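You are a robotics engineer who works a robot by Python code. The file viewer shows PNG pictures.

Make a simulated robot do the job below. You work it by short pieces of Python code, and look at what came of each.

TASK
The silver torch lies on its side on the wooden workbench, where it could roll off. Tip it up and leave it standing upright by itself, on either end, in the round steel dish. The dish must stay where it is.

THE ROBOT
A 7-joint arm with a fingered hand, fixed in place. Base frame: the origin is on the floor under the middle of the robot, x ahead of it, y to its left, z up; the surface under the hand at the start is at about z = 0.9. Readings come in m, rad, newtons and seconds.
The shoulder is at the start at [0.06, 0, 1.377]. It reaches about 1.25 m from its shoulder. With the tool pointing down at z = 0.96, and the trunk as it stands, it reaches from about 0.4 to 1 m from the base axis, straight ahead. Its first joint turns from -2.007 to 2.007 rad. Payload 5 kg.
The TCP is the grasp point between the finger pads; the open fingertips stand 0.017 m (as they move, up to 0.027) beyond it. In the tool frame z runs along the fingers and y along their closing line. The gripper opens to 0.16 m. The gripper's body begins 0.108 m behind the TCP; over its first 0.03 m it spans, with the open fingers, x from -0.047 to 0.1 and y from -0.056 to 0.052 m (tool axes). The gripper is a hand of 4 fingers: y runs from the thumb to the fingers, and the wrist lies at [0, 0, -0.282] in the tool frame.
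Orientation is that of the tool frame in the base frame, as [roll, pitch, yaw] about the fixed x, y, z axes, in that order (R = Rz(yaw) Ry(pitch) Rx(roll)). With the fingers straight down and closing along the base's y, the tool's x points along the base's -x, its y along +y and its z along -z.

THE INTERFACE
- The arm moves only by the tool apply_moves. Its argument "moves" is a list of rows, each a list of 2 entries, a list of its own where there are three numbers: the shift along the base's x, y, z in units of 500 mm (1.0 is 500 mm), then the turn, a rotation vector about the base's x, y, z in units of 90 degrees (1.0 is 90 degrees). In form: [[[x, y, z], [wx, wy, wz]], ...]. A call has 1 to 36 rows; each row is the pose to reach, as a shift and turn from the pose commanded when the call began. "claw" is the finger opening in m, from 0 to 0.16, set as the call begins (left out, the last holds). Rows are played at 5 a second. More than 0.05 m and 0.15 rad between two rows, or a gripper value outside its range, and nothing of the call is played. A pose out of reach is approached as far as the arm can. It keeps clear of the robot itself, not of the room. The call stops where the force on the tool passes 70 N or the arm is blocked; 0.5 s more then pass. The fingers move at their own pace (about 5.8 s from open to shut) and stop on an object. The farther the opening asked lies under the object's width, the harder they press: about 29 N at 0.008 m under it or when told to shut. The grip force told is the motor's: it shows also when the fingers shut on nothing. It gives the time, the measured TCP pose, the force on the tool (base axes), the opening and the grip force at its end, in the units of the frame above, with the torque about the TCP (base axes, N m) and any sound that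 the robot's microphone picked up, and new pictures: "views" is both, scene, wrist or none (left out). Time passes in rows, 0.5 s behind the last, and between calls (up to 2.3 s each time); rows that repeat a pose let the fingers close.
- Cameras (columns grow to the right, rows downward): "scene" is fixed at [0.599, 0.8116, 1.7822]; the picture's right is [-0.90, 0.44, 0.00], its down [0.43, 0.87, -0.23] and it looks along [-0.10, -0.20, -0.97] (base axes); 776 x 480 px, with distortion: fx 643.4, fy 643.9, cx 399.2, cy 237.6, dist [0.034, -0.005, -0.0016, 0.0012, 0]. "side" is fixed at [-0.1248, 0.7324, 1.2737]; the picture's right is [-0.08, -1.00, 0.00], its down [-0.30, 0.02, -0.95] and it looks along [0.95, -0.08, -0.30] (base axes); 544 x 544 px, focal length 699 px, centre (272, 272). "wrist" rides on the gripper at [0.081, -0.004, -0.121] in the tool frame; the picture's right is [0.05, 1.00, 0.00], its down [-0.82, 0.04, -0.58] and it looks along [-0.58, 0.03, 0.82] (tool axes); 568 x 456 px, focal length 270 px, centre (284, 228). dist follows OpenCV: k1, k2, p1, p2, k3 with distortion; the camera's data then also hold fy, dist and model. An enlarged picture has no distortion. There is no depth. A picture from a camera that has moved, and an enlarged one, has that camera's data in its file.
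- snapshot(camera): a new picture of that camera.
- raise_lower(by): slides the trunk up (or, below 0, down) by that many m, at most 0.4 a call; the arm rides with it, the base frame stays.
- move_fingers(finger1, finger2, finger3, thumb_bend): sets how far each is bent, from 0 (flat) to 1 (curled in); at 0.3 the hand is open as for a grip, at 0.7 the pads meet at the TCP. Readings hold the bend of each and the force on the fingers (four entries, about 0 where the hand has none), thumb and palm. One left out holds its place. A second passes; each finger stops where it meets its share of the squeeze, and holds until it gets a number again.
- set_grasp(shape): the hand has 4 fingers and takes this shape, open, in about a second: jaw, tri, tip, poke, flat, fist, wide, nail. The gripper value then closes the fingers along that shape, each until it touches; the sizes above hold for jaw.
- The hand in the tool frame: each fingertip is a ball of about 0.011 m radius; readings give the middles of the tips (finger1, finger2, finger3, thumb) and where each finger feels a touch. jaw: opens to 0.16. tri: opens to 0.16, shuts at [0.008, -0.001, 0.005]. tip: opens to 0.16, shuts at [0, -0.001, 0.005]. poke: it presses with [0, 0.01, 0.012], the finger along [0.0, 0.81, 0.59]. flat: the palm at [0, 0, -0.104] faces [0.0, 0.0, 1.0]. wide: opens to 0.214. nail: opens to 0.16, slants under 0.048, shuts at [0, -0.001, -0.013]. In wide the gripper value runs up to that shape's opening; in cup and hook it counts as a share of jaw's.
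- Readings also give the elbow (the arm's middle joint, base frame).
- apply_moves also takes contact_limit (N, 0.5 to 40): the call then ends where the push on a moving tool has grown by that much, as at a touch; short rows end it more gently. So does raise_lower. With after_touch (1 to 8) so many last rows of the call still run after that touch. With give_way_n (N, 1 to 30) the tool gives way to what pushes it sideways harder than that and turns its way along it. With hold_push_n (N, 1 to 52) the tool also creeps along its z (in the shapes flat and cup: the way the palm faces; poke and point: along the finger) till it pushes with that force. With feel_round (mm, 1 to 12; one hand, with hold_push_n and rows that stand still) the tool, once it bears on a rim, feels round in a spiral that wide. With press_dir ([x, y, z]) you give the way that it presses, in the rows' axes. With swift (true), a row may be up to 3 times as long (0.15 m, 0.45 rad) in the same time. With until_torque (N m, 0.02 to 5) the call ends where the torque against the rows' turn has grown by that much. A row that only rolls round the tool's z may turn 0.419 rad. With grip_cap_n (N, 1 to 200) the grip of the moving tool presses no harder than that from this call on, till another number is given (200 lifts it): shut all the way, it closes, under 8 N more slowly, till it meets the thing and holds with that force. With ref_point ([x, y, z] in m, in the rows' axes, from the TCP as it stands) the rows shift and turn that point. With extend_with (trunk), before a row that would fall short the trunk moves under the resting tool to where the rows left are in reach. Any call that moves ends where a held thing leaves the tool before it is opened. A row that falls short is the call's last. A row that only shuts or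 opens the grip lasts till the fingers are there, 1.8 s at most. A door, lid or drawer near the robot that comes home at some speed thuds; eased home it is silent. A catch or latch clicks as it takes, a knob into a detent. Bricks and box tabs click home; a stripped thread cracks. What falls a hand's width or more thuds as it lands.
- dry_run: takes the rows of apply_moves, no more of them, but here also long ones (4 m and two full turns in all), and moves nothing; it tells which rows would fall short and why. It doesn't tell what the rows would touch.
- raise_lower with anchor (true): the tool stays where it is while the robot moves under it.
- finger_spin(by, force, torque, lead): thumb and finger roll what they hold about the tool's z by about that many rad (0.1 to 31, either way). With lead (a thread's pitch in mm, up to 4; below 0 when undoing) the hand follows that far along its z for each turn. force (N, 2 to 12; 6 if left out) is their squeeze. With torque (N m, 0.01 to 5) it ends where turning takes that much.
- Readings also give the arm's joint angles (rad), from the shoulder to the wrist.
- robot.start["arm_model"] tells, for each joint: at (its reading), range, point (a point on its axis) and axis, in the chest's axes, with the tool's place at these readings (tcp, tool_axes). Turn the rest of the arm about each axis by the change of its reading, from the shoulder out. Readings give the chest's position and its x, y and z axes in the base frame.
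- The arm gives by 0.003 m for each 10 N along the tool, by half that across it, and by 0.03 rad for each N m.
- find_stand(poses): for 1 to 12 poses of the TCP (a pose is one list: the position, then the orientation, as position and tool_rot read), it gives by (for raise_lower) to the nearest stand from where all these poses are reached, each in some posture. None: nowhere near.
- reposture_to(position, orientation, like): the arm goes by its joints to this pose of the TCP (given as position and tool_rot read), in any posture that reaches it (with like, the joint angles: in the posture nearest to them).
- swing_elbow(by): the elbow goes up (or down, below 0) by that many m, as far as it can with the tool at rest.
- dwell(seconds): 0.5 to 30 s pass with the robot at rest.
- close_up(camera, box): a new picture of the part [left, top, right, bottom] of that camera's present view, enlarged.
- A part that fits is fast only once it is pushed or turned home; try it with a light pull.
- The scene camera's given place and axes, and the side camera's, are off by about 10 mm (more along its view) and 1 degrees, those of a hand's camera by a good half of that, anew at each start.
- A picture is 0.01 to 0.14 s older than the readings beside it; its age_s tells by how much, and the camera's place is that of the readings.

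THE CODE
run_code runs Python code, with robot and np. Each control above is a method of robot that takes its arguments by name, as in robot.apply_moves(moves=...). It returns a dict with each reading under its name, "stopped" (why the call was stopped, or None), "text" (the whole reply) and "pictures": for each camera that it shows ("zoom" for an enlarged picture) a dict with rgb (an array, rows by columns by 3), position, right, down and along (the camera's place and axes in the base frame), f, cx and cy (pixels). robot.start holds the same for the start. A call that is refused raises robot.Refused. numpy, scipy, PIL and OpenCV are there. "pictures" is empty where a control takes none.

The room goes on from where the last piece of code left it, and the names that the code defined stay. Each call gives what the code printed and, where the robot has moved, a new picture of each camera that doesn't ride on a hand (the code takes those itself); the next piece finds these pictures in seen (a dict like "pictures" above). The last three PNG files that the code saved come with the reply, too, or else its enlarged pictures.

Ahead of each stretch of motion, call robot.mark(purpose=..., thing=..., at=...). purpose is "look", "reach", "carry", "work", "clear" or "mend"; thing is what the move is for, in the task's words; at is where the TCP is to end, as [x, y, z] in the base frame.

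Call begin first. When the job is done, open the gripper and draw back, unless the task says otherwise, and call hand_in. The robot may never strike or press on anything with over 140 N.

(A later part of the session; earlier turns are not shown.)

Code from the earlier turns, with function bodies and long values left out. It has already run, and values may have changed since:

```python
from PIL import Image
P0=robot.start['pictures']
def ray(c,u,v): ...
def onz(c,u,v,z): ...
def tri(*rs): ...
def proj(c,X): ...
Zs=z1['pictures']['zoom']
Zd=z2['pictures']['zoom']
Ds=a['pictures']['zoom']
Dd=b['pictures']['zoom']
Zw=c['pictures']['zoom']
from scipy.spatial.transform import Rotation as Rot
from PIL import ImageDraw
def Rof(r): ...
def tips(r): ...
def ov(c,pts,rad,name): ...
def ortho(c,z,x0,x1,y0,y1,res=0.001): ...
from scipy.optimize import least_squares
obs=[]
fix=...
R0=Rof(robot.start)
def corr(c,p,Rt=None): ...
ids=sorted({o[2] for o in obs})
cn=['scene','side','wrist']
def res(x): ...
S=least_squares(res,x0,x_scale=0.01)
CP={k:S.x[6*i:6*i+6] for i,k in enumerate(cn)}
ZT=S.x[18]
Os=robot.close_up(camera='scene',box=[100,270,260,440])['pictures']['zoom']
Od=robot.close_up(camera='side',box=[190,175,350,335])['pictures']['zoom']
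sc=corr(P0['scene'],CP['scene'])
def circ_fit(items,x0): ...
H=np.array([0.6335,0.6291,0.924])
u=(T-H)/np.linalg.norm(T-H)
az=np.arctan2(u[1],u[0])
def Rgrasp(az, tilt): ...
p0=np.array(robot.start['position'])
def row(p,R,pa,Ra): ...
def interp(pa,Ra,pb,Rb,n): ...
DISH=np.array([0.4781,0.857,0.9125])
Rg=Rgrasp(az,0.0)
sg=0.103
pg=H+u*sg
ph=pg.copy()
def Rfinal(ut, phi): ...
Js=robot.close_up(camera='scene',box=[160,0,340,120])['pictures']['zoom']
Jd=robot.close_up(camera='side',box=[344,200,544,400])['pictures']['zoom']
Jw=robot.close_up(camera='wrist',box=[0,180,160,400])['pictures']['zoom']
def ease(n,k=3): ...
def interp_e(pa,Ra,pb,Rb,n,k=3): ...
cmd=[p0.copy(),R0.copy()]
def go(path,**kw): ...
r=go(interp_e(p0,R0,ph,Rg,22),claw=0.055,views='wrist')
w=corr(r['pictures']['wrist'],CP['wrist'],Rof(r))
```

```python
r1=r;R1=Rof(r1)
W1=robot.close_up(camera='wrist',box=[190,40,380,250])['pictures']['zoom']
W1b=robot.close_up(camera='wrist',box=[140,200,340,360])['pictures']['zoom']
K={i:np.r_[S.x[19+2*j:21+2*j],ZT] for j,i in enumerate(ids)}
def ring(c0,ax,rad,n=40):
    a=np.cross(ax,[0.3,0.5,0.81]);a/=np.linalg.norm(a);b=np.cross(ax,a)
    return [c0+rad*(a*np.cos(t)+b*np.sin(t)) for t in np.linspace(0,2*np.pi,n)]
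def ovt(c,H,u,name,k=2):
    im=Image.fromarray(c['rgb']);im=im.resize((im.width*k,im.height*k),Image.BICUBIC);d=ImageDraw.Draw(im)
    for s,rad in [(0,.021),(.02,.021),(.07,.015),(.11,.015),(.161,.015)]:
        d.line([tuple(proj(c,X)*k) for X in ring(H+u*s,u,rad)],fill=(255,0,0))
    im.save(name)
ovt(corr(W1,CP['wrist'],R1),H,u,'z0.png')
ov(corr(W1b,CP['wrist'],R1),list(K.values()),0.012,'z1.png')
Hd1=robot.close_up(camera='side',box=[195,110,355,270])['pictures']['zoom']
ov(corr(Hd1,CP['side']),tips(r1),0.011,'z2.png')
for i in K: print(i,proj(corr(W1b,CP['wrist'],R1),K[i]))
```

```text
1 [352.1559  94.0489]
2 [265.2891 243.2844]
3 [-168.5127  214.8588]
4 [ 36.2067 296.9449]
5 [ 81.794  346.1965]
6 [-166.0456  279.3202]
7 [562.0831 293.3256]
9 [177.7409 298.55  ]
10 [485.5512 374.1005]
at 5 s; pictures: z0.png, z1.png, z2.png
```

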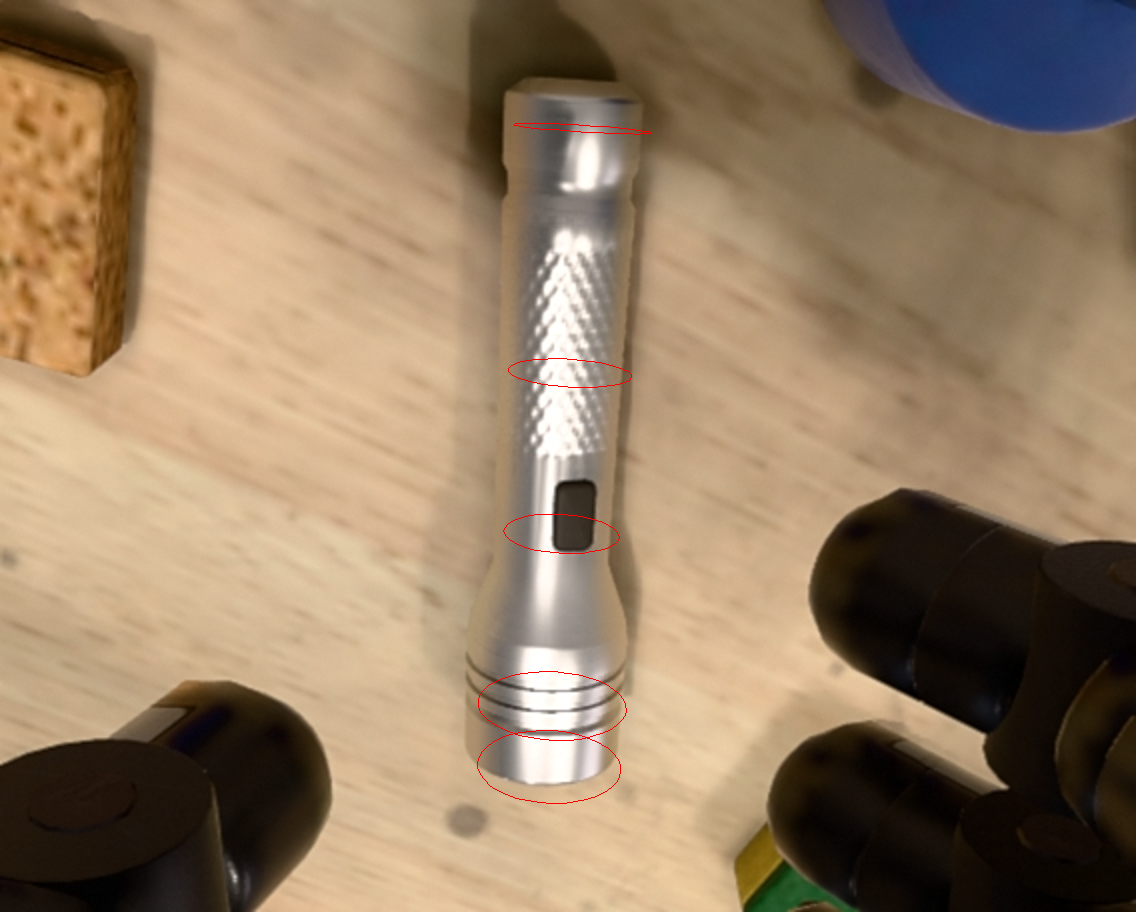

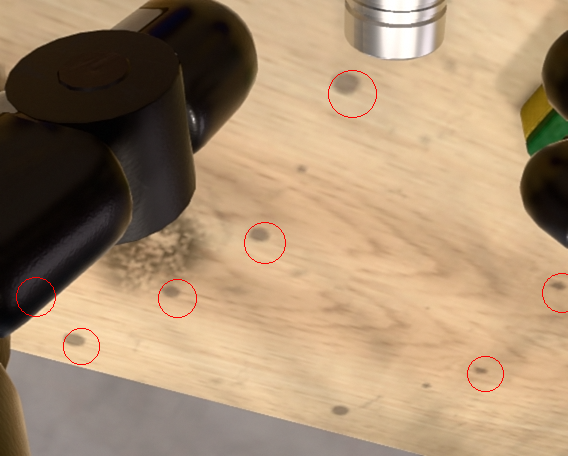

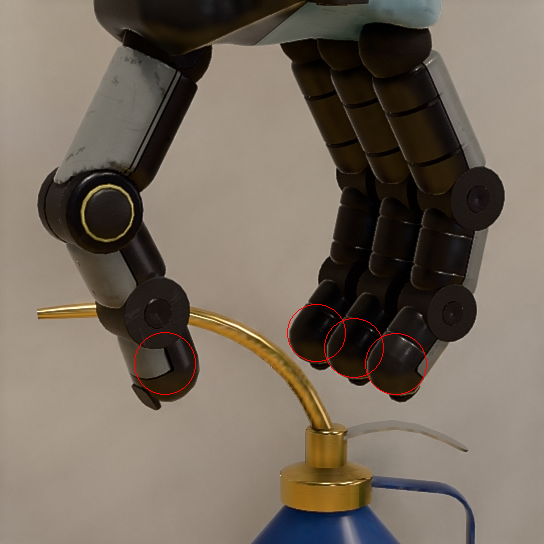

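```python
obs2=[(k,c,i,uv,0.5,R0 if k=='wrist' else None) for k,c,i,uv in obs]
for i,uv in {1:(345.5,84),2:(259.5,234),9:(170,291),5:(74.5,340),7:(557.5,285.5),10:(481,370.5)}.items():
    obs2.append(('wrist',W1b,i,np.array(uv),1.5 if i!=10 else 4,R1))
T1=tips(r1)
fix2=fix+[('side',Hd1,T1[0],(316,335)),('side',Hd1,T1[1],(354,350)),('side',Hd1,T1[2],(397,366)),('side',Hd1,T1[3],(167,370))]
free=[[('scene',Zs,(373,215),None),('side',Zd,(272,184),None),('wrist',Zw,(279,314),R0),('wrist',W1,(287.5,258),R1)],
      [('scene',Zs,(519,87),None),('side',Zd,(392,324),None),('wrist',Zw,(237,184),R0)]]
def res2(x):
    cp={k:x[6*i:6*i+6] for i,k in enumerate(cn)};zt=x[18];K={i:np.r_[x[19+2*j:21+2*j],zt] for j,i in enumerate(ids)}
    r=[]
    for k,c,i,uv,sg_,Rt in obs2: r+=list((proj(corr(c,cp[k],Rt),K[i])-uv)/sg_)
    for k,c,X,uv in fix2: r+=list((proj(corr(c,cp[k]),X)-uv)/(10 if k=='scene' else 4))
    F=x[-6:].reshape(2,3)
    for X,os_ in zip(F,free):
        for k,c,uv,Rt in os_: r+=list((proj(corr(c,cp[k],Rt),X)-uv)/2)
    for k in cn:
        s=0.55 if k=='wrist' else 1
        r+=list(cp[k][:3]/(0.008*s))+list(cp[k][3:]/(0.014*s))
    r.append((zt-0.9)/0.01)
    return np.array(r)
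S2=least_squares(res2,np.r_[S.x,.704,.653,.936,.634,.629,.925],x_scale=0.01);print(S2.cost,S2.x[:19],S2.x[-6:]);print(S2.fun.round(1))
print('sd',np.sqrt(np.diag(np.linalg.inv(S2.jac.T@S2.jac)))[18:22])
CP={k:S2.x[6*i:6*i+6] for i,k in enumerate(cn)};ZT=S2.x[18]
zs=corr(Zs,CP['scene']);zd=corr(Zd,CP['side']);zw=corr(Zw,CP['wrist'],R0);ds=corr(Ds,CP['scene']);dd=corr(Dd,CP['side']);w1=corr(W1,CP['wrist'],R1)
print('tail',onz(w1,286.5,39,ZT+.015),onz(zs,236,402,ZT+.015))
print('rim',circ_fit([(ds,[(203,238),(580,246),(386,51),(398,434)]),(dd,[(28,278),(496,220),(310,133),(200,367)])],[.478,.857,.94,.075]))
print('floor',circ_fit([(ds,[(227,240),(534,246),(376,86),(386,399)]),(dd,[(310,220),(78,333),(461,277),(180,246),(400,233)])],[.478,.857,.91,.06]))
sc=corr(P0['scene'],CP['scene']);sd=corr(P0['side'],CP['side'])
print('spout tip',tri(ray(corr(Os,CP['scene']),348,456),ray(corr(Od,CP['side']),55,93)))
H=S2.x[-3:].copy();H[2]=ZT+.0213;T=onz(w1,286.5,39,ZT+.015);L=np.linalg.norm(T-H);u=(T-H)/L;print(H,T,u,L,np.degrees(np.arctan2(u[1],u[0])))
def ovt(c,H,u,name,k=2):
    im=Image.fromarray(c['rgb']);im=im.resize((im.width*k,im.height*k),Image.BICUBIC);d=ImageDraw.Draw(im)
    for s,rad in [(0.001,.0213),(.018,.0213),(.07,.0152),(.11,.0152),(L-.003,.0152)]:
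        d.line([tuple(proj(c,X)*k) for X in ring(H+u*s,u,rad)],fill=(255,0,0))
    im.save(name)
ovt(w1,H,u,'z0.png');ovt(zs,H,u,'z1.png');ovt(zd,H,u,'z2.png')
```

```text
17.43881712723162 [-0.0008 -0.0003  0.0018  0.0078 -0.0243  0.0106  0.007   0.0086  0.0039
 -0.0026 -0.0097 -0.0018  0.0023  0.0023  0.0024  0.0049 -0.0017 -0.0031
  0.9019] [0.7071 0.655  0.9363 0.6362 0.6309 0.9254]
[ 0.6  0.1 -0.   0.3 -0.5 -0.2  0.4  0.2  0.1  0.3 -0.2 -0.  -0.3 -0.2
  0.1 -0.4  0.1  0.  -0.7  0.8  0.   0.9 -0.2  0.2 -0.8 -2.   0.2 -0.
  0.1  0.3 -0.8  0.2 -0.3  0.1 -0.  -0.1  0.1 -0.   0.5  0.3  0.3  0.1
 -0.8 -1.8  0.5 -0.2 -0.   0.8  0.9  0.3  0.5 -0.3  0.4  0.3  0.  -0.7
  0.5 -0.5  0.  -0.7  0.2 -0.6  1.1  0.6  0.9 -0.2  1.1  0.3  1.1  0.4
  1.   0.3  0.5 -0.7 -0.   0.6  0.4  0.4 -0.3  0.7 -0.4  0.4 -0.3 -0.4
 -0.4 -0.1 -0.1 -0.4 -0.1 -0.   0.2  0.6 -1.7  0.8  0.9  1.1  0.5 -0.2
 -0.7 -0.1  0.5  0.5  0.6  0.6 -0.2 -0.4  0.2]
sd [0.0013 0.0005 0.0004 0.0007]
tail [0.7879 0.6944 0.9169] [0.7862 0.6944 0.9169]
rim (array([0.4806, 0.8592, 0.9424, 0.0746]), array([ 0.1, -0.1,  0. , -0.2, -0.1, -0.4,  0.3,  0.4]))
floor (array([0.4808, 0.8592, 0.9133, 0.063 ]), array([-0.1, -0.1,  0. ,  0.1,  0.2, -0. ,  0.2, -0.1, -0.3]))
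spout tip (array([0.856 , 0.7518, 1.0807]), [0.0009, 0.0009])
[0.6362 0.6309 0.9232] [0.7879 0.6944 0.9169] [ 0.9216  0.3862 -0.0383] 0.16459327302062063 22.73531757476676
at 5 s; pictures: z0.png, z1.png, z2.png
```

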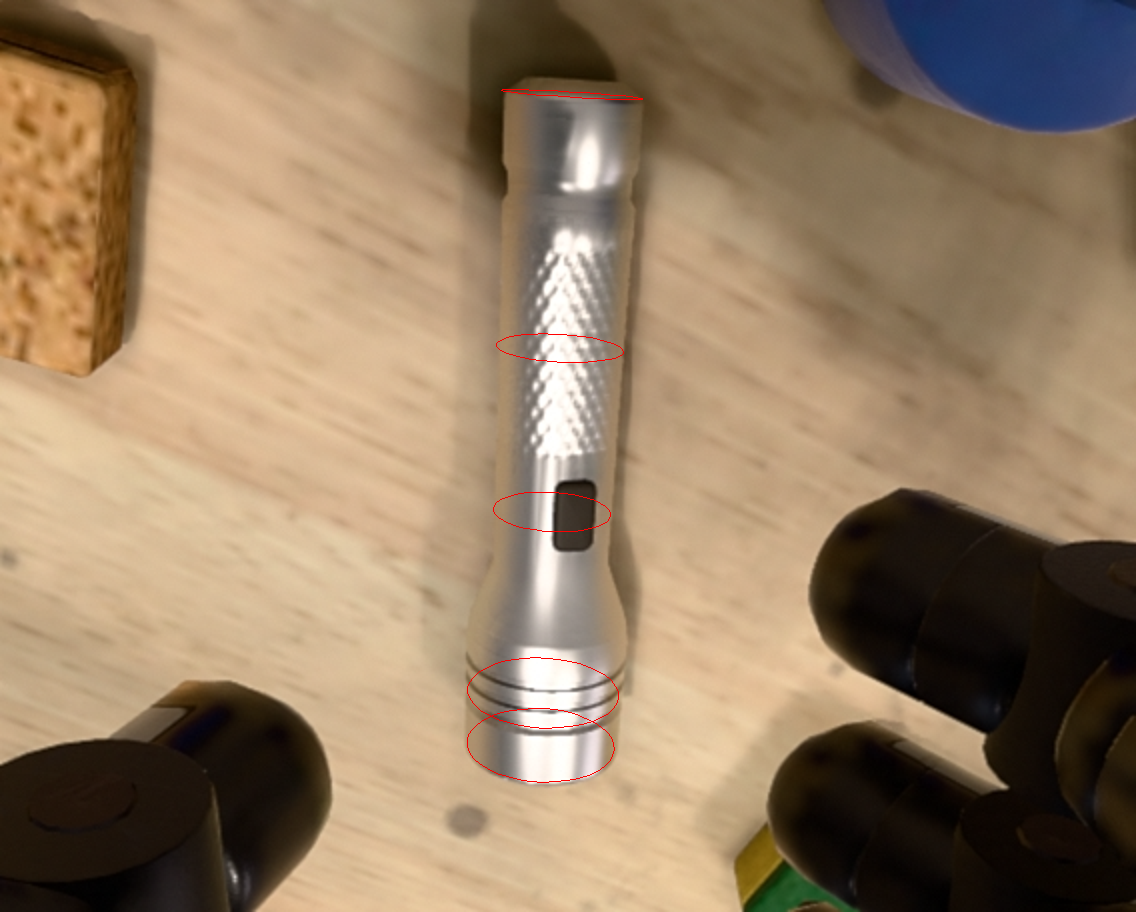

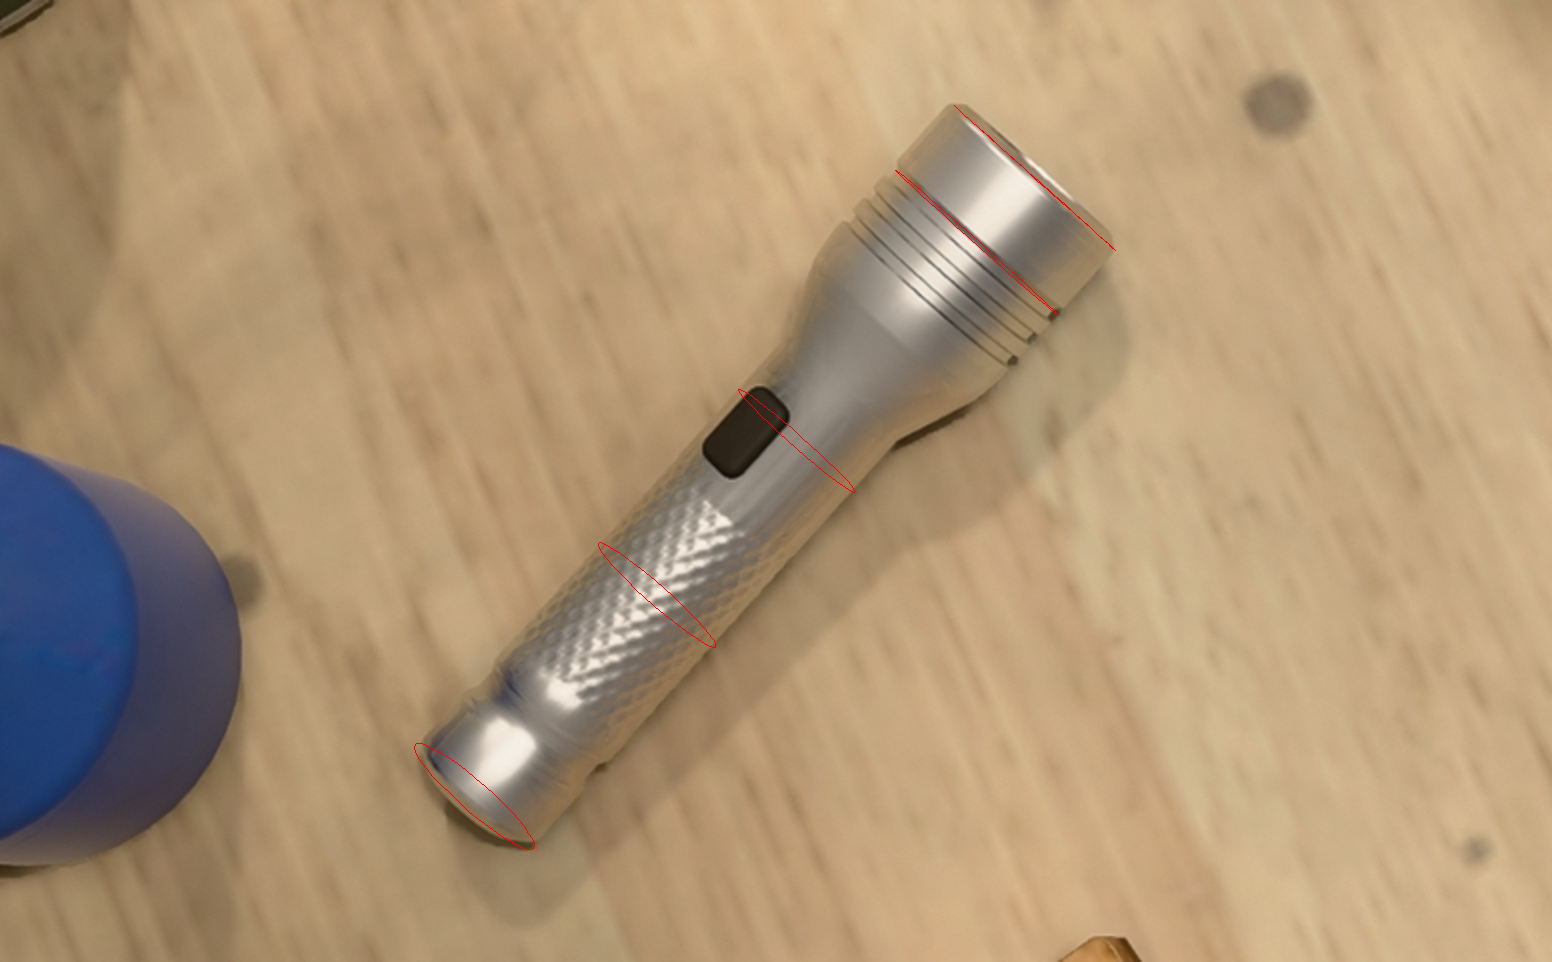

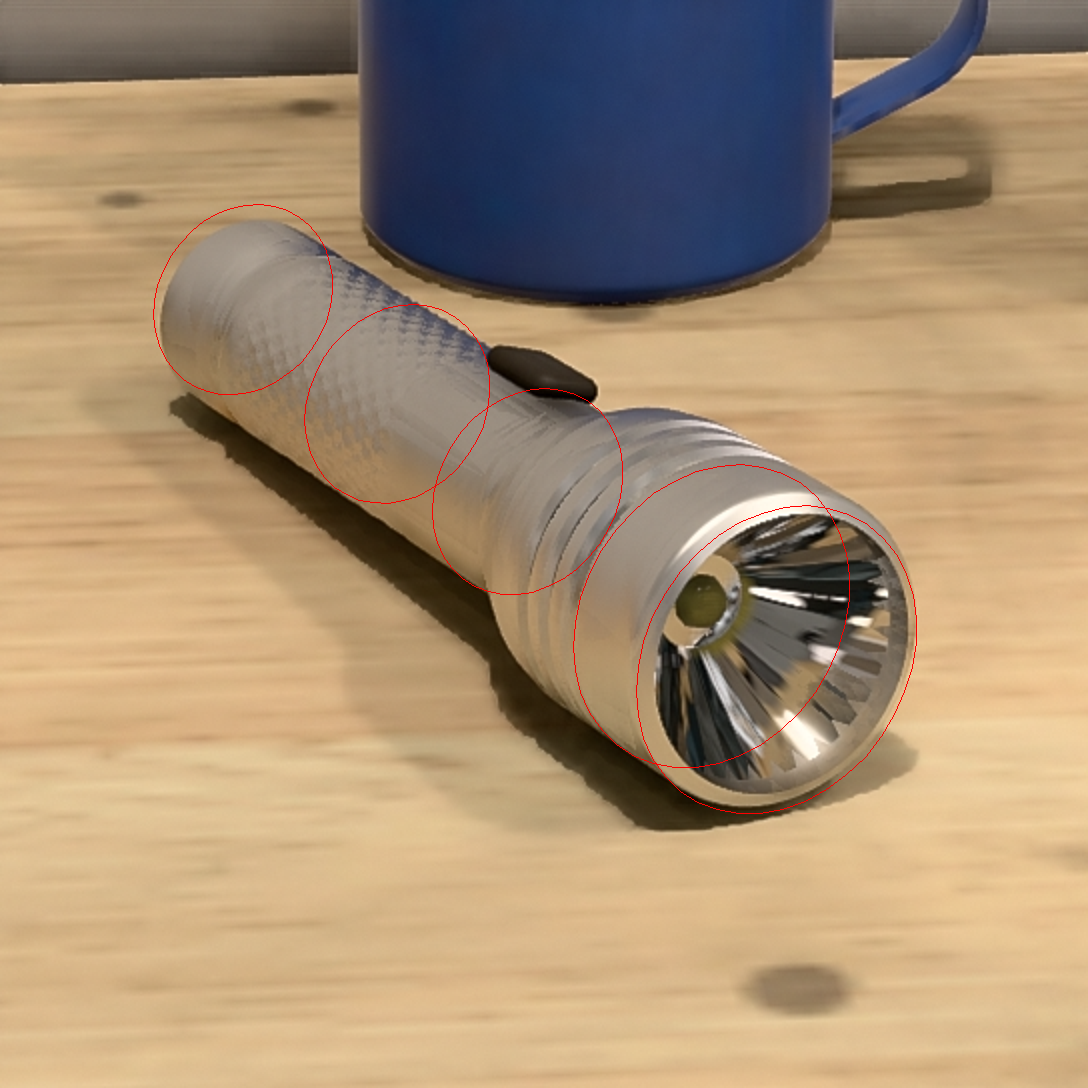

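```python
H[2]=0.9248;T[2]=0.9162;u=(T-H)/np.linalg.norm(T-H)
DISH=np.array([0.4807,0.8592,0.9132])
robot.mark(purpose='reach',thing='silver torch',at=[0.731,0.670,0.925])
r=robot.raise_lower(by=-0.15);print(r['text'])
cmd[0]=cmd[0]+[0,0,-0.15]
W2=robot.snapshot(camera='wrist')['pictures']['wrist']
ovt(corr(W2,CP['wrist'],Rof(r)),H,u,'z0.png')
Image.fromarray(robot.close_up(camera='side',box=[180,220,370,410])['pictures']['zoom']['rgb']).save('z1.png')
print((H+u*.102-r['position'])@Rof(r))
```

```text
time_s: 7.6
position: [0.7262, 0.6691, 0.9449]
tool_rot: [3.14, 0.002, 0.398]
ft_force: [0.2, 0.9, 0.6]
torque: [0.02, -0.01, 0.04]
gripper_width: 0.0559
grasp_force: 0.0
shape: jaw
bend: [0.56, 0.56, 0.56, 0.56]
finger forces: [0.0, 0.0, 0.0, 0.1, 0.0, 0.0]
fingertips: [[0.0293, 0.0377, 0.0059], [-0.0001, 0.0377, 0.0063], [-0.0302, 0.0382, 0.0063], [-0.0006, -0.0402, 0.004]]
joint angles: [-0.916, 1.321, -0.48, 0.586, 0.482, 1.3, 1.82]
elbow: [0.3773, 0.3784, 1.3115]
trunk travel left (down, up): [-0.582, 0.408]
chest position: [-0.0003, 0.0001, 1.2281]
chest axes: [[1.0, 0.0, -0.0001], [0.0, 1.0, -0.0003], [0.0001, 0.0003, 1.0]]
[0.0041 0.0004 0.0254]
at 8 s; pictures: scene, side, z0.png, z1.png
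```

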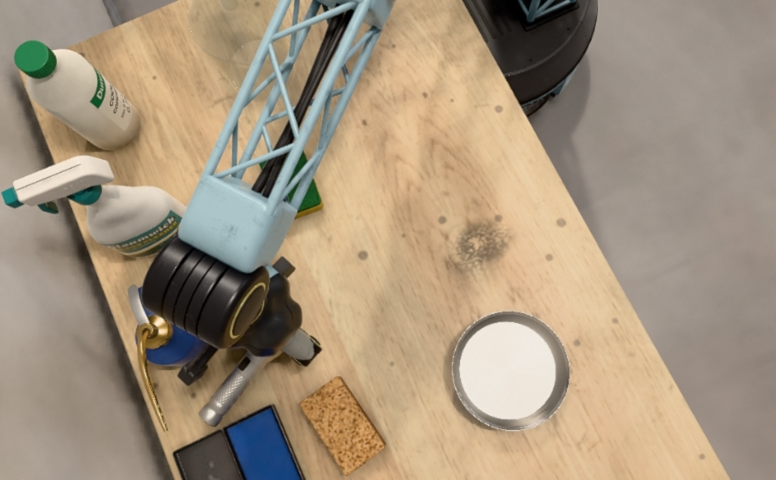

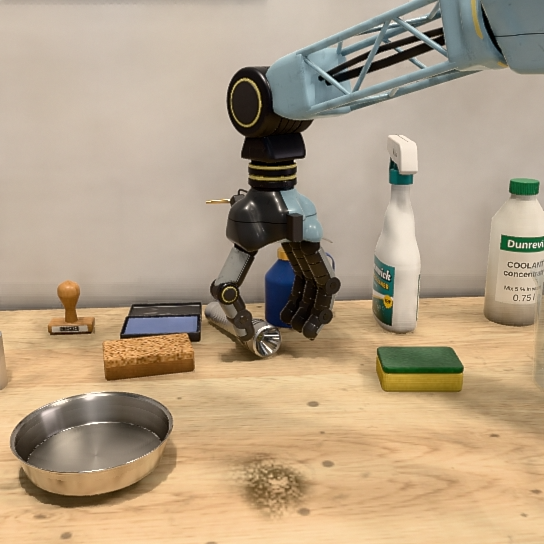

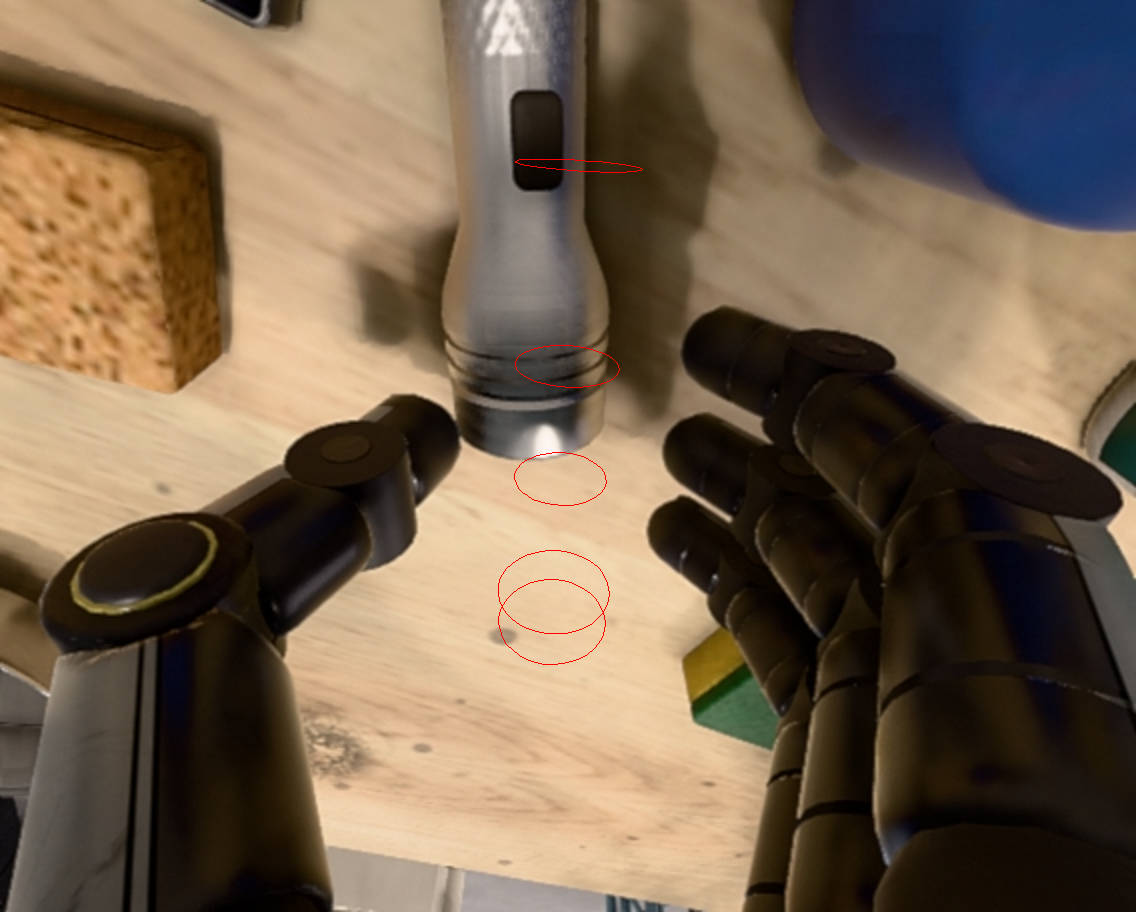

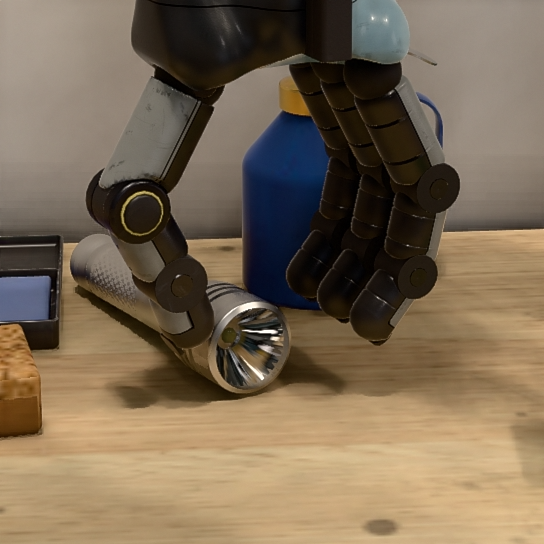

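```python
r2=r;R2=Rof(r2)
A=robot.close_up(camera='scene',box=[130,310,330,450])['pictures']['zoom']
B=robot.close_up(camera='side',box=[195,280,295,380])['pictures']['zoom']
W2=robot.snapshot(camera='wrist')['pictures']['wrist']
a_=corr(A,CP['scene']);b_=corr(B,CP['side']);w2=corr(W2,CP['wrist'],R2)
Image.fromarray(A['rgb']).save('z0.png');Image.fromarray(B['rgb']).save('z1.png')
Image.fromarray(W2['rgb']).resize((1136,912),Image.BICUBIC).save('z2.png')
am=robot.start['arm_model']
def fk(q,chest=(0,0,0)):
    R=np.eye(3);t=np.zeros(3);pts=[];axs=[]
    for i in range(7):
        a=np.array(am['axis'][i]);a=a/np.linalg.norm(a);p=np.array(am['point'][i])
        pts.append(R@p+t+chest);axs.append(R@a)
        Ri=Rot.from_rotvec(a*(q[i]-am['at'][i])).as_matrix()
        t=t+R@(p-Ri@p);R=R@Ri
    return R@np.array(am['tcp'])+t+chest,R@np.array(am['tool_axes']).T,np.array(pts),np.array(axs)
q=np.array(r2['joint angles']);print(fk(q,np.array(r2['chest position']))[0])
for j4 in [.035,.1,.2,.3,.4,.586]:
    q[3]=j4;P=fk(q)[2];print(j4,np.linalg.norm(P[5]-P[1]))
```

```text
[0.7255 0.6681 0.9457]
0.035 0.9613666835111592
0.1 0.9631240616055787
0.2 0.9638442701575317
0.3 0.9621591659814294
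0.4 0.9580729809731248
0.586 0.9441258230962523
at 8 s; pictures: z0.png, z1.png, z2.png
```

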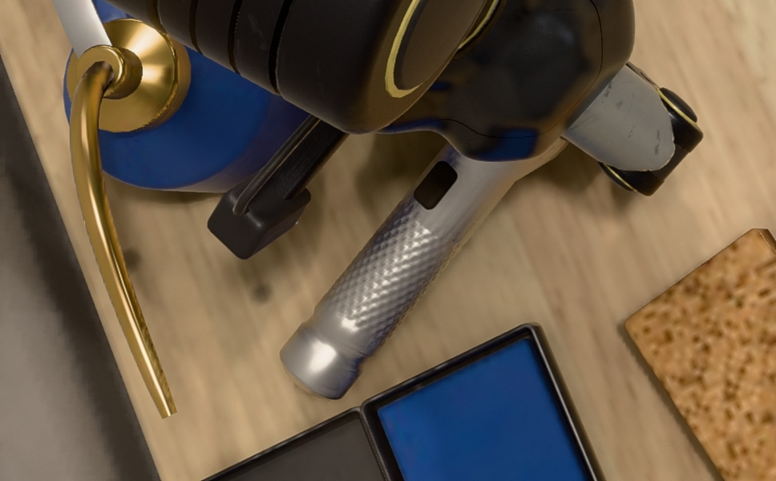

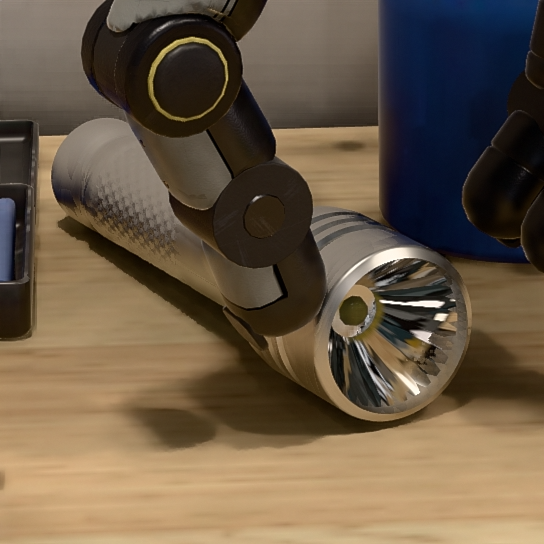

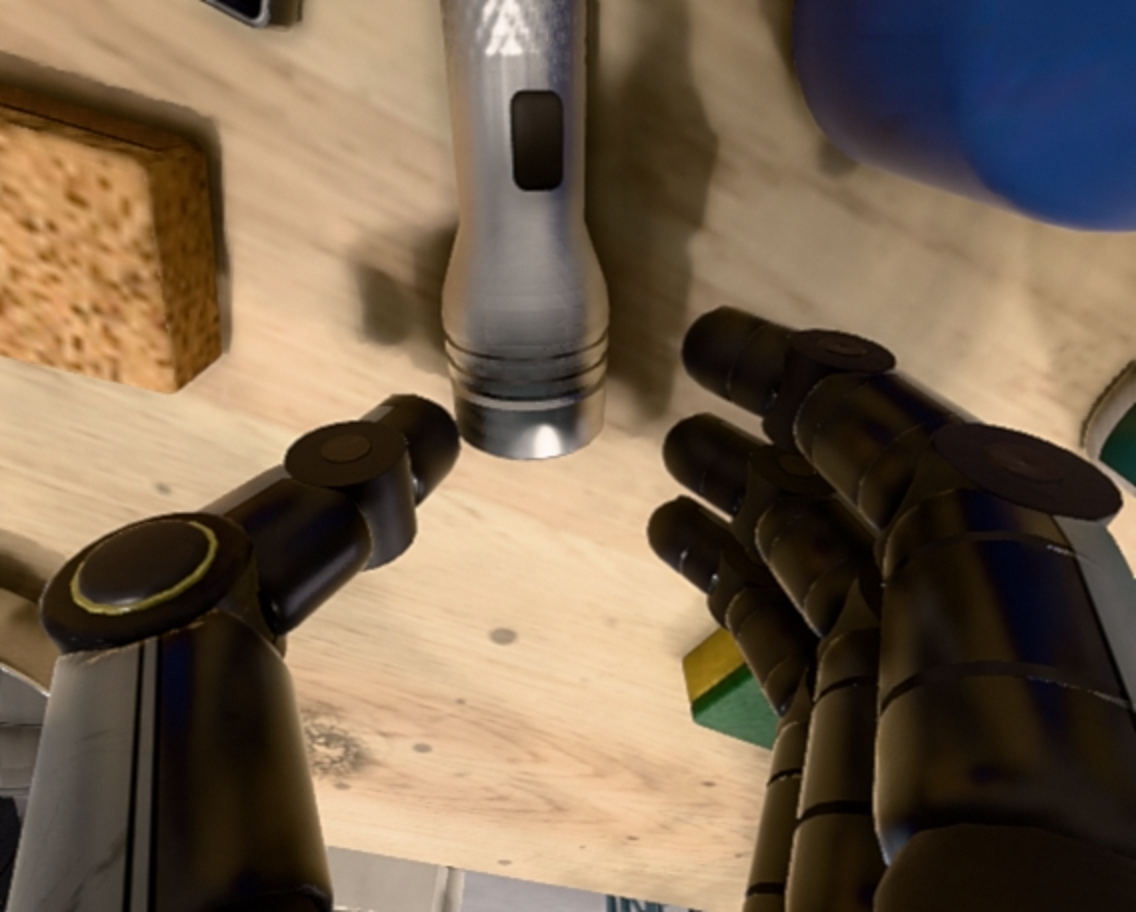

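```python
sw,e=tri(ray(a_,435,184),ray(w2,268.7,70));print('switch',sw,e)
T2=onz(a_,305,383,0.9162);print('tail',T2)
print('head side',onz(b_,399,338,0.9252))
# head: lowest point of front ring in the wrist view
print('head wrist',onz(w2,265,205,0.9248))
u2=T2-onz(w2,265,205,0.9248);u2/=np.linalg.norm(u2);H2=T2-u2*0.1635;print(H2,u2,np.degrees(np.arctan2(u2[1],u2[0])))
ovt(w2,H2,u2,'z0.png');ovt(a_,H2,u2,'z1.png',1);ovt(b_,H2,u2,'z2.png',1)
print('ink pad corners',onz(a_,533,323,0.917),onz(a_,362,403,0.917),'cork',onz(a_,625,323,0.927),onz(a_,757,228,0.927))
os_=corr(Os,CP['scene'])
print('can',onz(os_,477,185,0.905),onz(os_,347,180,0.975))
for s in [.02,.03,.04,.05,.06,.07,.08,.09,.10]:
    p=H2+u2*s;az2=np.arctan2(u2[1],u2[0])
    print(s,p,[round(float(np.hypot(*((p-0.282*Rgrasp(az2,np.radians(t))[:,2])[:2]-[.06,0]))),3) for t in [0,-5,-10,-15,-20,-30]])
```

```text
switch [0.7873 0.7039 0.9362] [0.0004, 0.0004]
tail [0.865  0.748  0.9162]
head side [0.7144 0.6759 0.9252]
head wrist [0.722  0.6781 0.9248]
[0.7183 0.6763 0.925 ] [ 0.897   0.4388 -0.0539] 26.06825158477979
ink pad corners [0.7778 0.7653 0.917 ] [0.8479 0.7642 0.917 ] cork [0.7444 0.7808 0.927 ] [0.6851 0.7705 0.927 ]
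can [0.819  0.6461 0.905 ] [0.8526 0.6322 0.975 ]
0.02 [0.7363 0.685  0.9239] [0.963, 0.939, 0.917, 0.894, 0.872, 0.831]
0.03 [0.7452 0.6894 0.9234] [0.972, 0.949, 0.926, 0.903, 0.881, 0.84]
0.04 [0.7542 0.6938 0.9229] [0.981, 0.958, 0.935, 0.913, 0.891, 0.849]
0.05 [0.7632 0.6982 0.9223] [0.991, 0.968, 0.945, 0.922, 0.9, 0.859]
0.06 [0.7721 0.7026 0.9218] [1.0, 0.977, 0.954, 0.931, 0.909, 0.868]
0.07 [0.7811 0.707  0.9212] [1.01, 0.987, 0.964, 0.941, 0.919, 0.877]
0.08 [0.7901 0.7114 0.9207] [1.019, 0.996, 0.973, 0.95, 0.928, 0.886]
0.09 [0.7991 0.7158 0.9202] [1.029, 1.006, 0.982, 0.96, 0.938, 0.896]
0.1 [0.808  0.7202 0.9196] [1.038, 1.015, 0.992, 0.969, 0.947, 0.905]
at 8 s; pictures: z0.png, z1.png, z2.png
```

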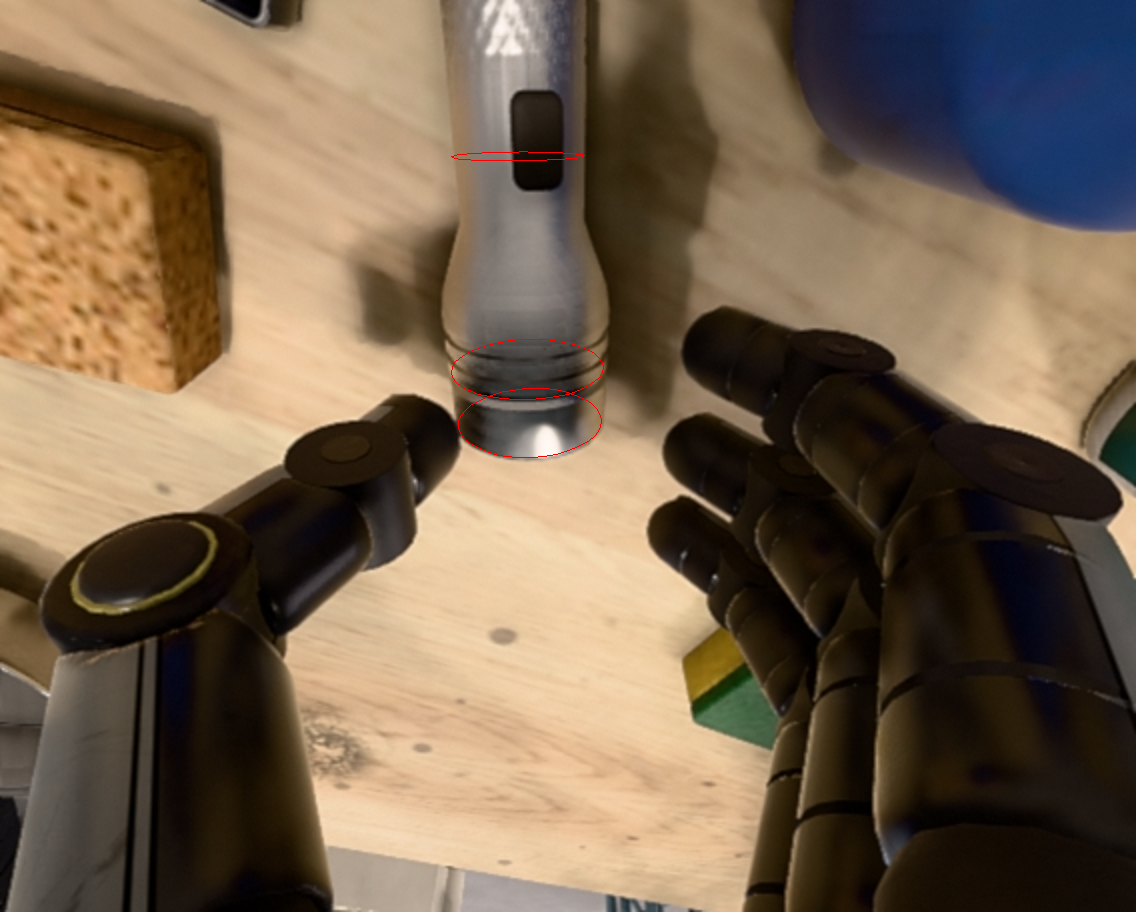

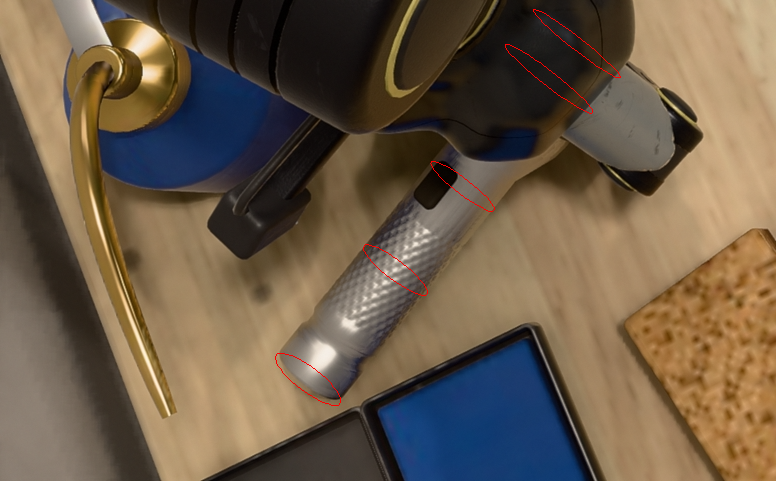

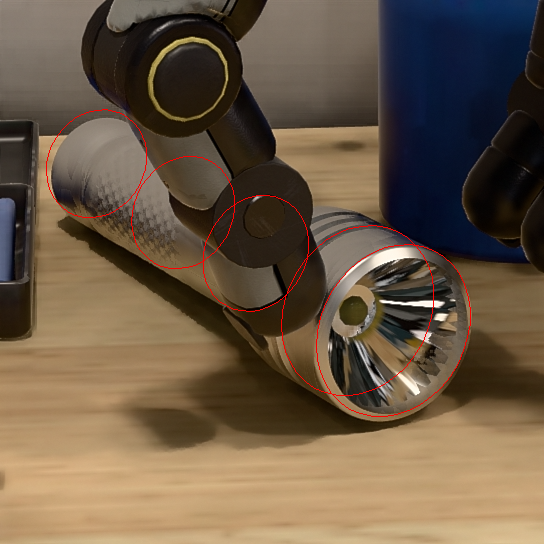

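```python
od=corr(Od,CP['side'])
def line_dist(c,uv,p,a):
    o,d=ray(c,*uv);n=np.cross(d,a);return abs((p-o)@n)/np.linalg.norm(n)
Zv=np.array([0,0,1.])
sil=[(od,(255,420)),(od,(255,480)),(od,(431,380)),(od,(431,480)),(os_,(420,112)),(os_,(370,271)),(w2,(397,15))]
s_=least_squares(lambda p:[(line_dist(c,uv,np.r_[p[:2],0],Zv)-p[2])*1e3 for c,uv in sil],[.853,.632,.036]);print(s_.x,s_.fun.round(1));CAN=s_.x
for uv in [(431,345),(410,315),(388,280),(388,255)]:
    X,e=tri(ray(od,*uv),(np.r_[CAN[:2],0],Zv));print('can profile z,r',X[2].round(4),2*e[0])
hd1=corr(Hd1,CP['side'])
def on_tool_x(c,uv,r,x):
    o,d=ray(c,*uv);R=Rof(r);o=(o-r['position'])@R;d=d@R;return o+d*(x-o[0])/d[0]
for n,uv in [('tip',(397,366)),('dip',(451,313)),('dip out',(479,313)),('pip',(479,198)),('pip out',(508,198)),('nail',(403,401))]:
    print(n,on_tool_x(hd1,uv,r1,-0.03 if n in('tip','nail') else -0.0435))
for n,uv in [('dip',(421,175)),('dip out',(447,179)),('pip',(512,234)),('pip out',(560,250))]:
    print('w',n,on_tool_x(w2,uv,r2,0.0435))
for uv in [(207,225),(245,258)]:
    X=onz(a_,*uv,1.075);print('cam corner',X,(X-r2['position'])@R2)
```

```text
[0.881  0.6264 0.0376] [  3.9   3.9  -0.8   0.2  14.4  -6.9 -14.8]
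can profile z,r 0.9611 0.0364
can profile z,r 0.9747 0.027
can profile z,r 0.9905 0.017
can profile z,r 1.0019 0.0168
tip [-0.03    0.0367  0.0058]
dip [-0.0435  0.0506 -0.0147]
dip out [-0.0435  0.0624 -0.0136]
pip [-0.0435  0.0612 -0.0548]
pip out [-0.0435  0.0734 -0.054 ]
nail [-0.03    0.0395  0.019 ]
w dip [ 0.0435  0.0488 -0.0273]
w dip out [ 0.0435  0.0572 -0.0296]
w pip [ 0.0435  0.058  -0.0623]
w pip out [ 0.0435  0.0657 -0.0682]
cam corner [0.8261 0.7017 1.075 ] [ 0.1045  0.0089 -0.1303]
cam corner [0.819  0.7163 1.075 ] [ 0.1036 -0.0073 -0.1303]
at 8 s; pictures: none, as the robot has not moved
```

```python
s_=least_squares(lambda p:[(line_dist(c,uv,np.r_[p[:2],0],Zv)-p[2])*1e3 for c,uv in sil[:-1]],[.853,.632,.036]);print(s_.x,s_.fun.round(1));CAN=s_.x
print('base rim check',np.linalg.norm(onz(w2,397,15,.904)[:2]-CAN[:2]),np.linalg.norm(onz(os_,477,185,.904)[:2]-CAN[:2]))
prof=[(0.9,CAN[2])]
for uv in [(431,345),(410,315),(388,280),(388,255)]:
    X,e=tri(ray(od,*uv),(np.r_[CAN[:2],0],Zv));prof.append((X[2],2*e[0]))
prof=np.array(prof);print(prof)
az2=np.arctan2(u2[1],u2[0]);h2=np.array([np.cos(az2),np.sin(az2),0])
def gpose(s,t,roll):
    R=Rot.from_rotvec(-h2*np.radians(roll)).as_matrix()@Rgrasp(az2,np.radians(t))
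    return H2+u2*s-R@[0,-0.001,0.005],R
def clear(p,R,op=0.056):
    d=(op-.056)/2
    out=np.array([[.0435,.05+d,.012],[.0435,.063+d,-.014],[.0435,.074+d*.5,-.055],[.05,.055,-.11]])
    pts=np.concatenate([np.linspace(out[i],out[i+1],8) for i in range(3)])@R.T+p
    c1=(np.linalg.norm(pts[:,:2]-CAN[:2],axis=1)-np.interp(pts[:,2],prof[:,0],prof[:,1])).min()
    cam=np.array([[.105,y,z] for y in(-.02,.012) for z in(-.11,-.14)])@R.T+p
    low=(np.array([[x,y,.020] for x in(-.037,.037) for y in(.033,.04)]+[[0,-.045,.02]])@R.T+p)[:,2].min()-ZT
    w=p-.282*R[:,2]
    return np.array([c1,0.853-cam[:,0].max(),low,np.linalg.norm(w-[.06,0,1.228])])
for s in [.034,.038]:
  for t in [-7,-10,-13]:
    for roll in [0,6,10]:
        print(s,t,roll,clear(*gpose(s,t,roll)))
```

```text
[0.8551 0.6314 0.0384] [-0.   0.  -0.5  0.5  0.   0. ]
base rim check 0.037974992032884486 0.03865686484744493
[[0.9    0.0384]
 [0.9694 0.0376]
 [0.9826 0.0282]
 [0.998  0.0186]
 [1.0091 0.0184]]
0.034 -7 0 [0.0063 0.0174 0.0019 0.9427]
0.034 -7 6 [0.0101 0.0233 0.0019 0.9532]
0.034 -7 10 [ 0.0126  0.0272 -0.001   0.9606]
0.034 -10 0 [0.0079 0.0235 0.0001 0.9288]
0.034 -10 6 [0.0115 0.0296 0.002  0.9393]
0.034 -10 10 [ 0.0136  0.0336 -0.0009  0.9468]
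0.034 -13 0 [ 0.0096  0.0298 -0.0016  0.915 ]
0.034 -13 6 [0.0127 0.0361 0.002  0.9256]
0.034 -13 10 [ 0.0148  0.0402 -0.0007  0.9331]
0.038 -7 0 [0.0036 0.0138 0.0017 0.9465]
0.038 -7 6 [0.0077 0.0197 0.0017 0.9569]
0.038 -7 10 [ 0.0104  0.0236 -0.0012  0.9643]
0.038 -10 0 [ 0.0051  0.0199 -0.0001  0.9325]
0.038 -10 6 [0.009  0.026  0.0018 0.943 ]
0.038 -10 10 [ 0.0114  0.03   -0.0011  0.9505]
0.038 -13 0 [ 0.0067  0.0262 -0.0019  0.9188]
0.038 -13 6 [0.0103 0.0325 0.0018 0.9293]
0.038 -13 10 [ 0.0125  0.0366 -0.0009  0.9368]
at 8 s; pictures: none, as the robot has not moved
```

```python
pg,Rg=gpose(.0365,-9,4);pg[2]+=0.001;print(pg,clear(pg,Rg,.052))
ut=Rg.T@u2;tail_t=Rg.T@(T2-pg);print(ut,tail_t)
def carry(pl,Rl,pf,Rf,long,n):
    rv=Rot.from_matrix(Rf@Rl.T).as_rotvec();a=np.linalg.norm(rv)
    if (rv[2]<0)==long: rv=rv/a*(a-2*np.pi)
    return [(pl+(pf-pl)*t,Rot.from_rotvec(rv*t).as_matrix()@Rl) for t in np.arange(1,n+1)/n],rv
pl=pg-h2*0.08+[0,0,.08]
for long,phis in [(True,[20,35,50,65]),(False,[80,100,120,135,145])]:
  for phi in phis:
    Rf=Rfinal(-ut,np.radians(phi));pf=DISH-Rf@tail_t
    c,rv=carry(pl,Rg,pf+[0,0,.07],Rf,long,20)
    path=[(pg,Rg),(pl,Rg)]+c+[(pf,Rf),(pf-Rf[:,2]*.1,Rf)]
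    rr=robot.dry_run(moves=[row(a,b,*cmd) for a,b in path]);print(long,phi,np.linalg.norm(rv).round(2),pf-.282*Rf[:,2],rr['text'].split('\n')[0])
```

```text
[0.7507 0.6914 0.929 ] [0.0096 0.0232 0.004  0.9426]
[ 0.9778 -0.0038  0.2094] [ 0.124  -0.0015  0.0326]
True 20 3.01 [0.2157 0.7639 1.1003] every row is in reach
True 35 3.2 [0.2494 0.6985 1.1003] would fall short: row 21, 23, 24 (row 21: the arm is stretched; short by 0.012 m and 4.538 rad; another posture of the arm reaches the last pose; with extend_with the robot looks for a place from which the rows are in reach)
True 50 3.39 [0.2988 0.6441 1.1003] would fall short: row 20, 21 (row 20: the arm is stretched; short by 0.011 m and 3.979 rad; another posture of the arm reaches the last pose; with extend_with the robot looks for a place from which the rows are in reach)
True 65 3.58 [0.3607 0.6044 1.1003] would fall short: row 19, 20 (row 19: the arm would meet the robot's body; short by 0.001 m and 0.297 rad; another posture of the arm reaches the last pose; with extend_with the robot looks for a place from which the rows are in reach)
False 80 2.52 [0.4307 0.582  1.1003] every row is in reach
False 100 2.28 [0.5286 0.5817 1.1003] every row is in reach
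False 120 2.06 [0.6206 0.6148 1.1003] every row is in reach
False 135 1.92 [0.6791 0.6593 1.1003] every row is in reach
False 145 1.82 [0.7108 0.6968 1.1003] would fall short: row 11, 12, 13, 14, 15, 16, 17, 18, 19, 20, 21, 22, 23, 24 (row 11: the arm is stretched; short by 0.013 m and 0.087 rad; no clear posture reaches the last pose from here; it does with the tool turned by [0.087, -0.07, -0.506] rad about the base axes; with extend_with the robot looks for a place from which the rows are in reach)
at 8 s; pictures: scene, side
```

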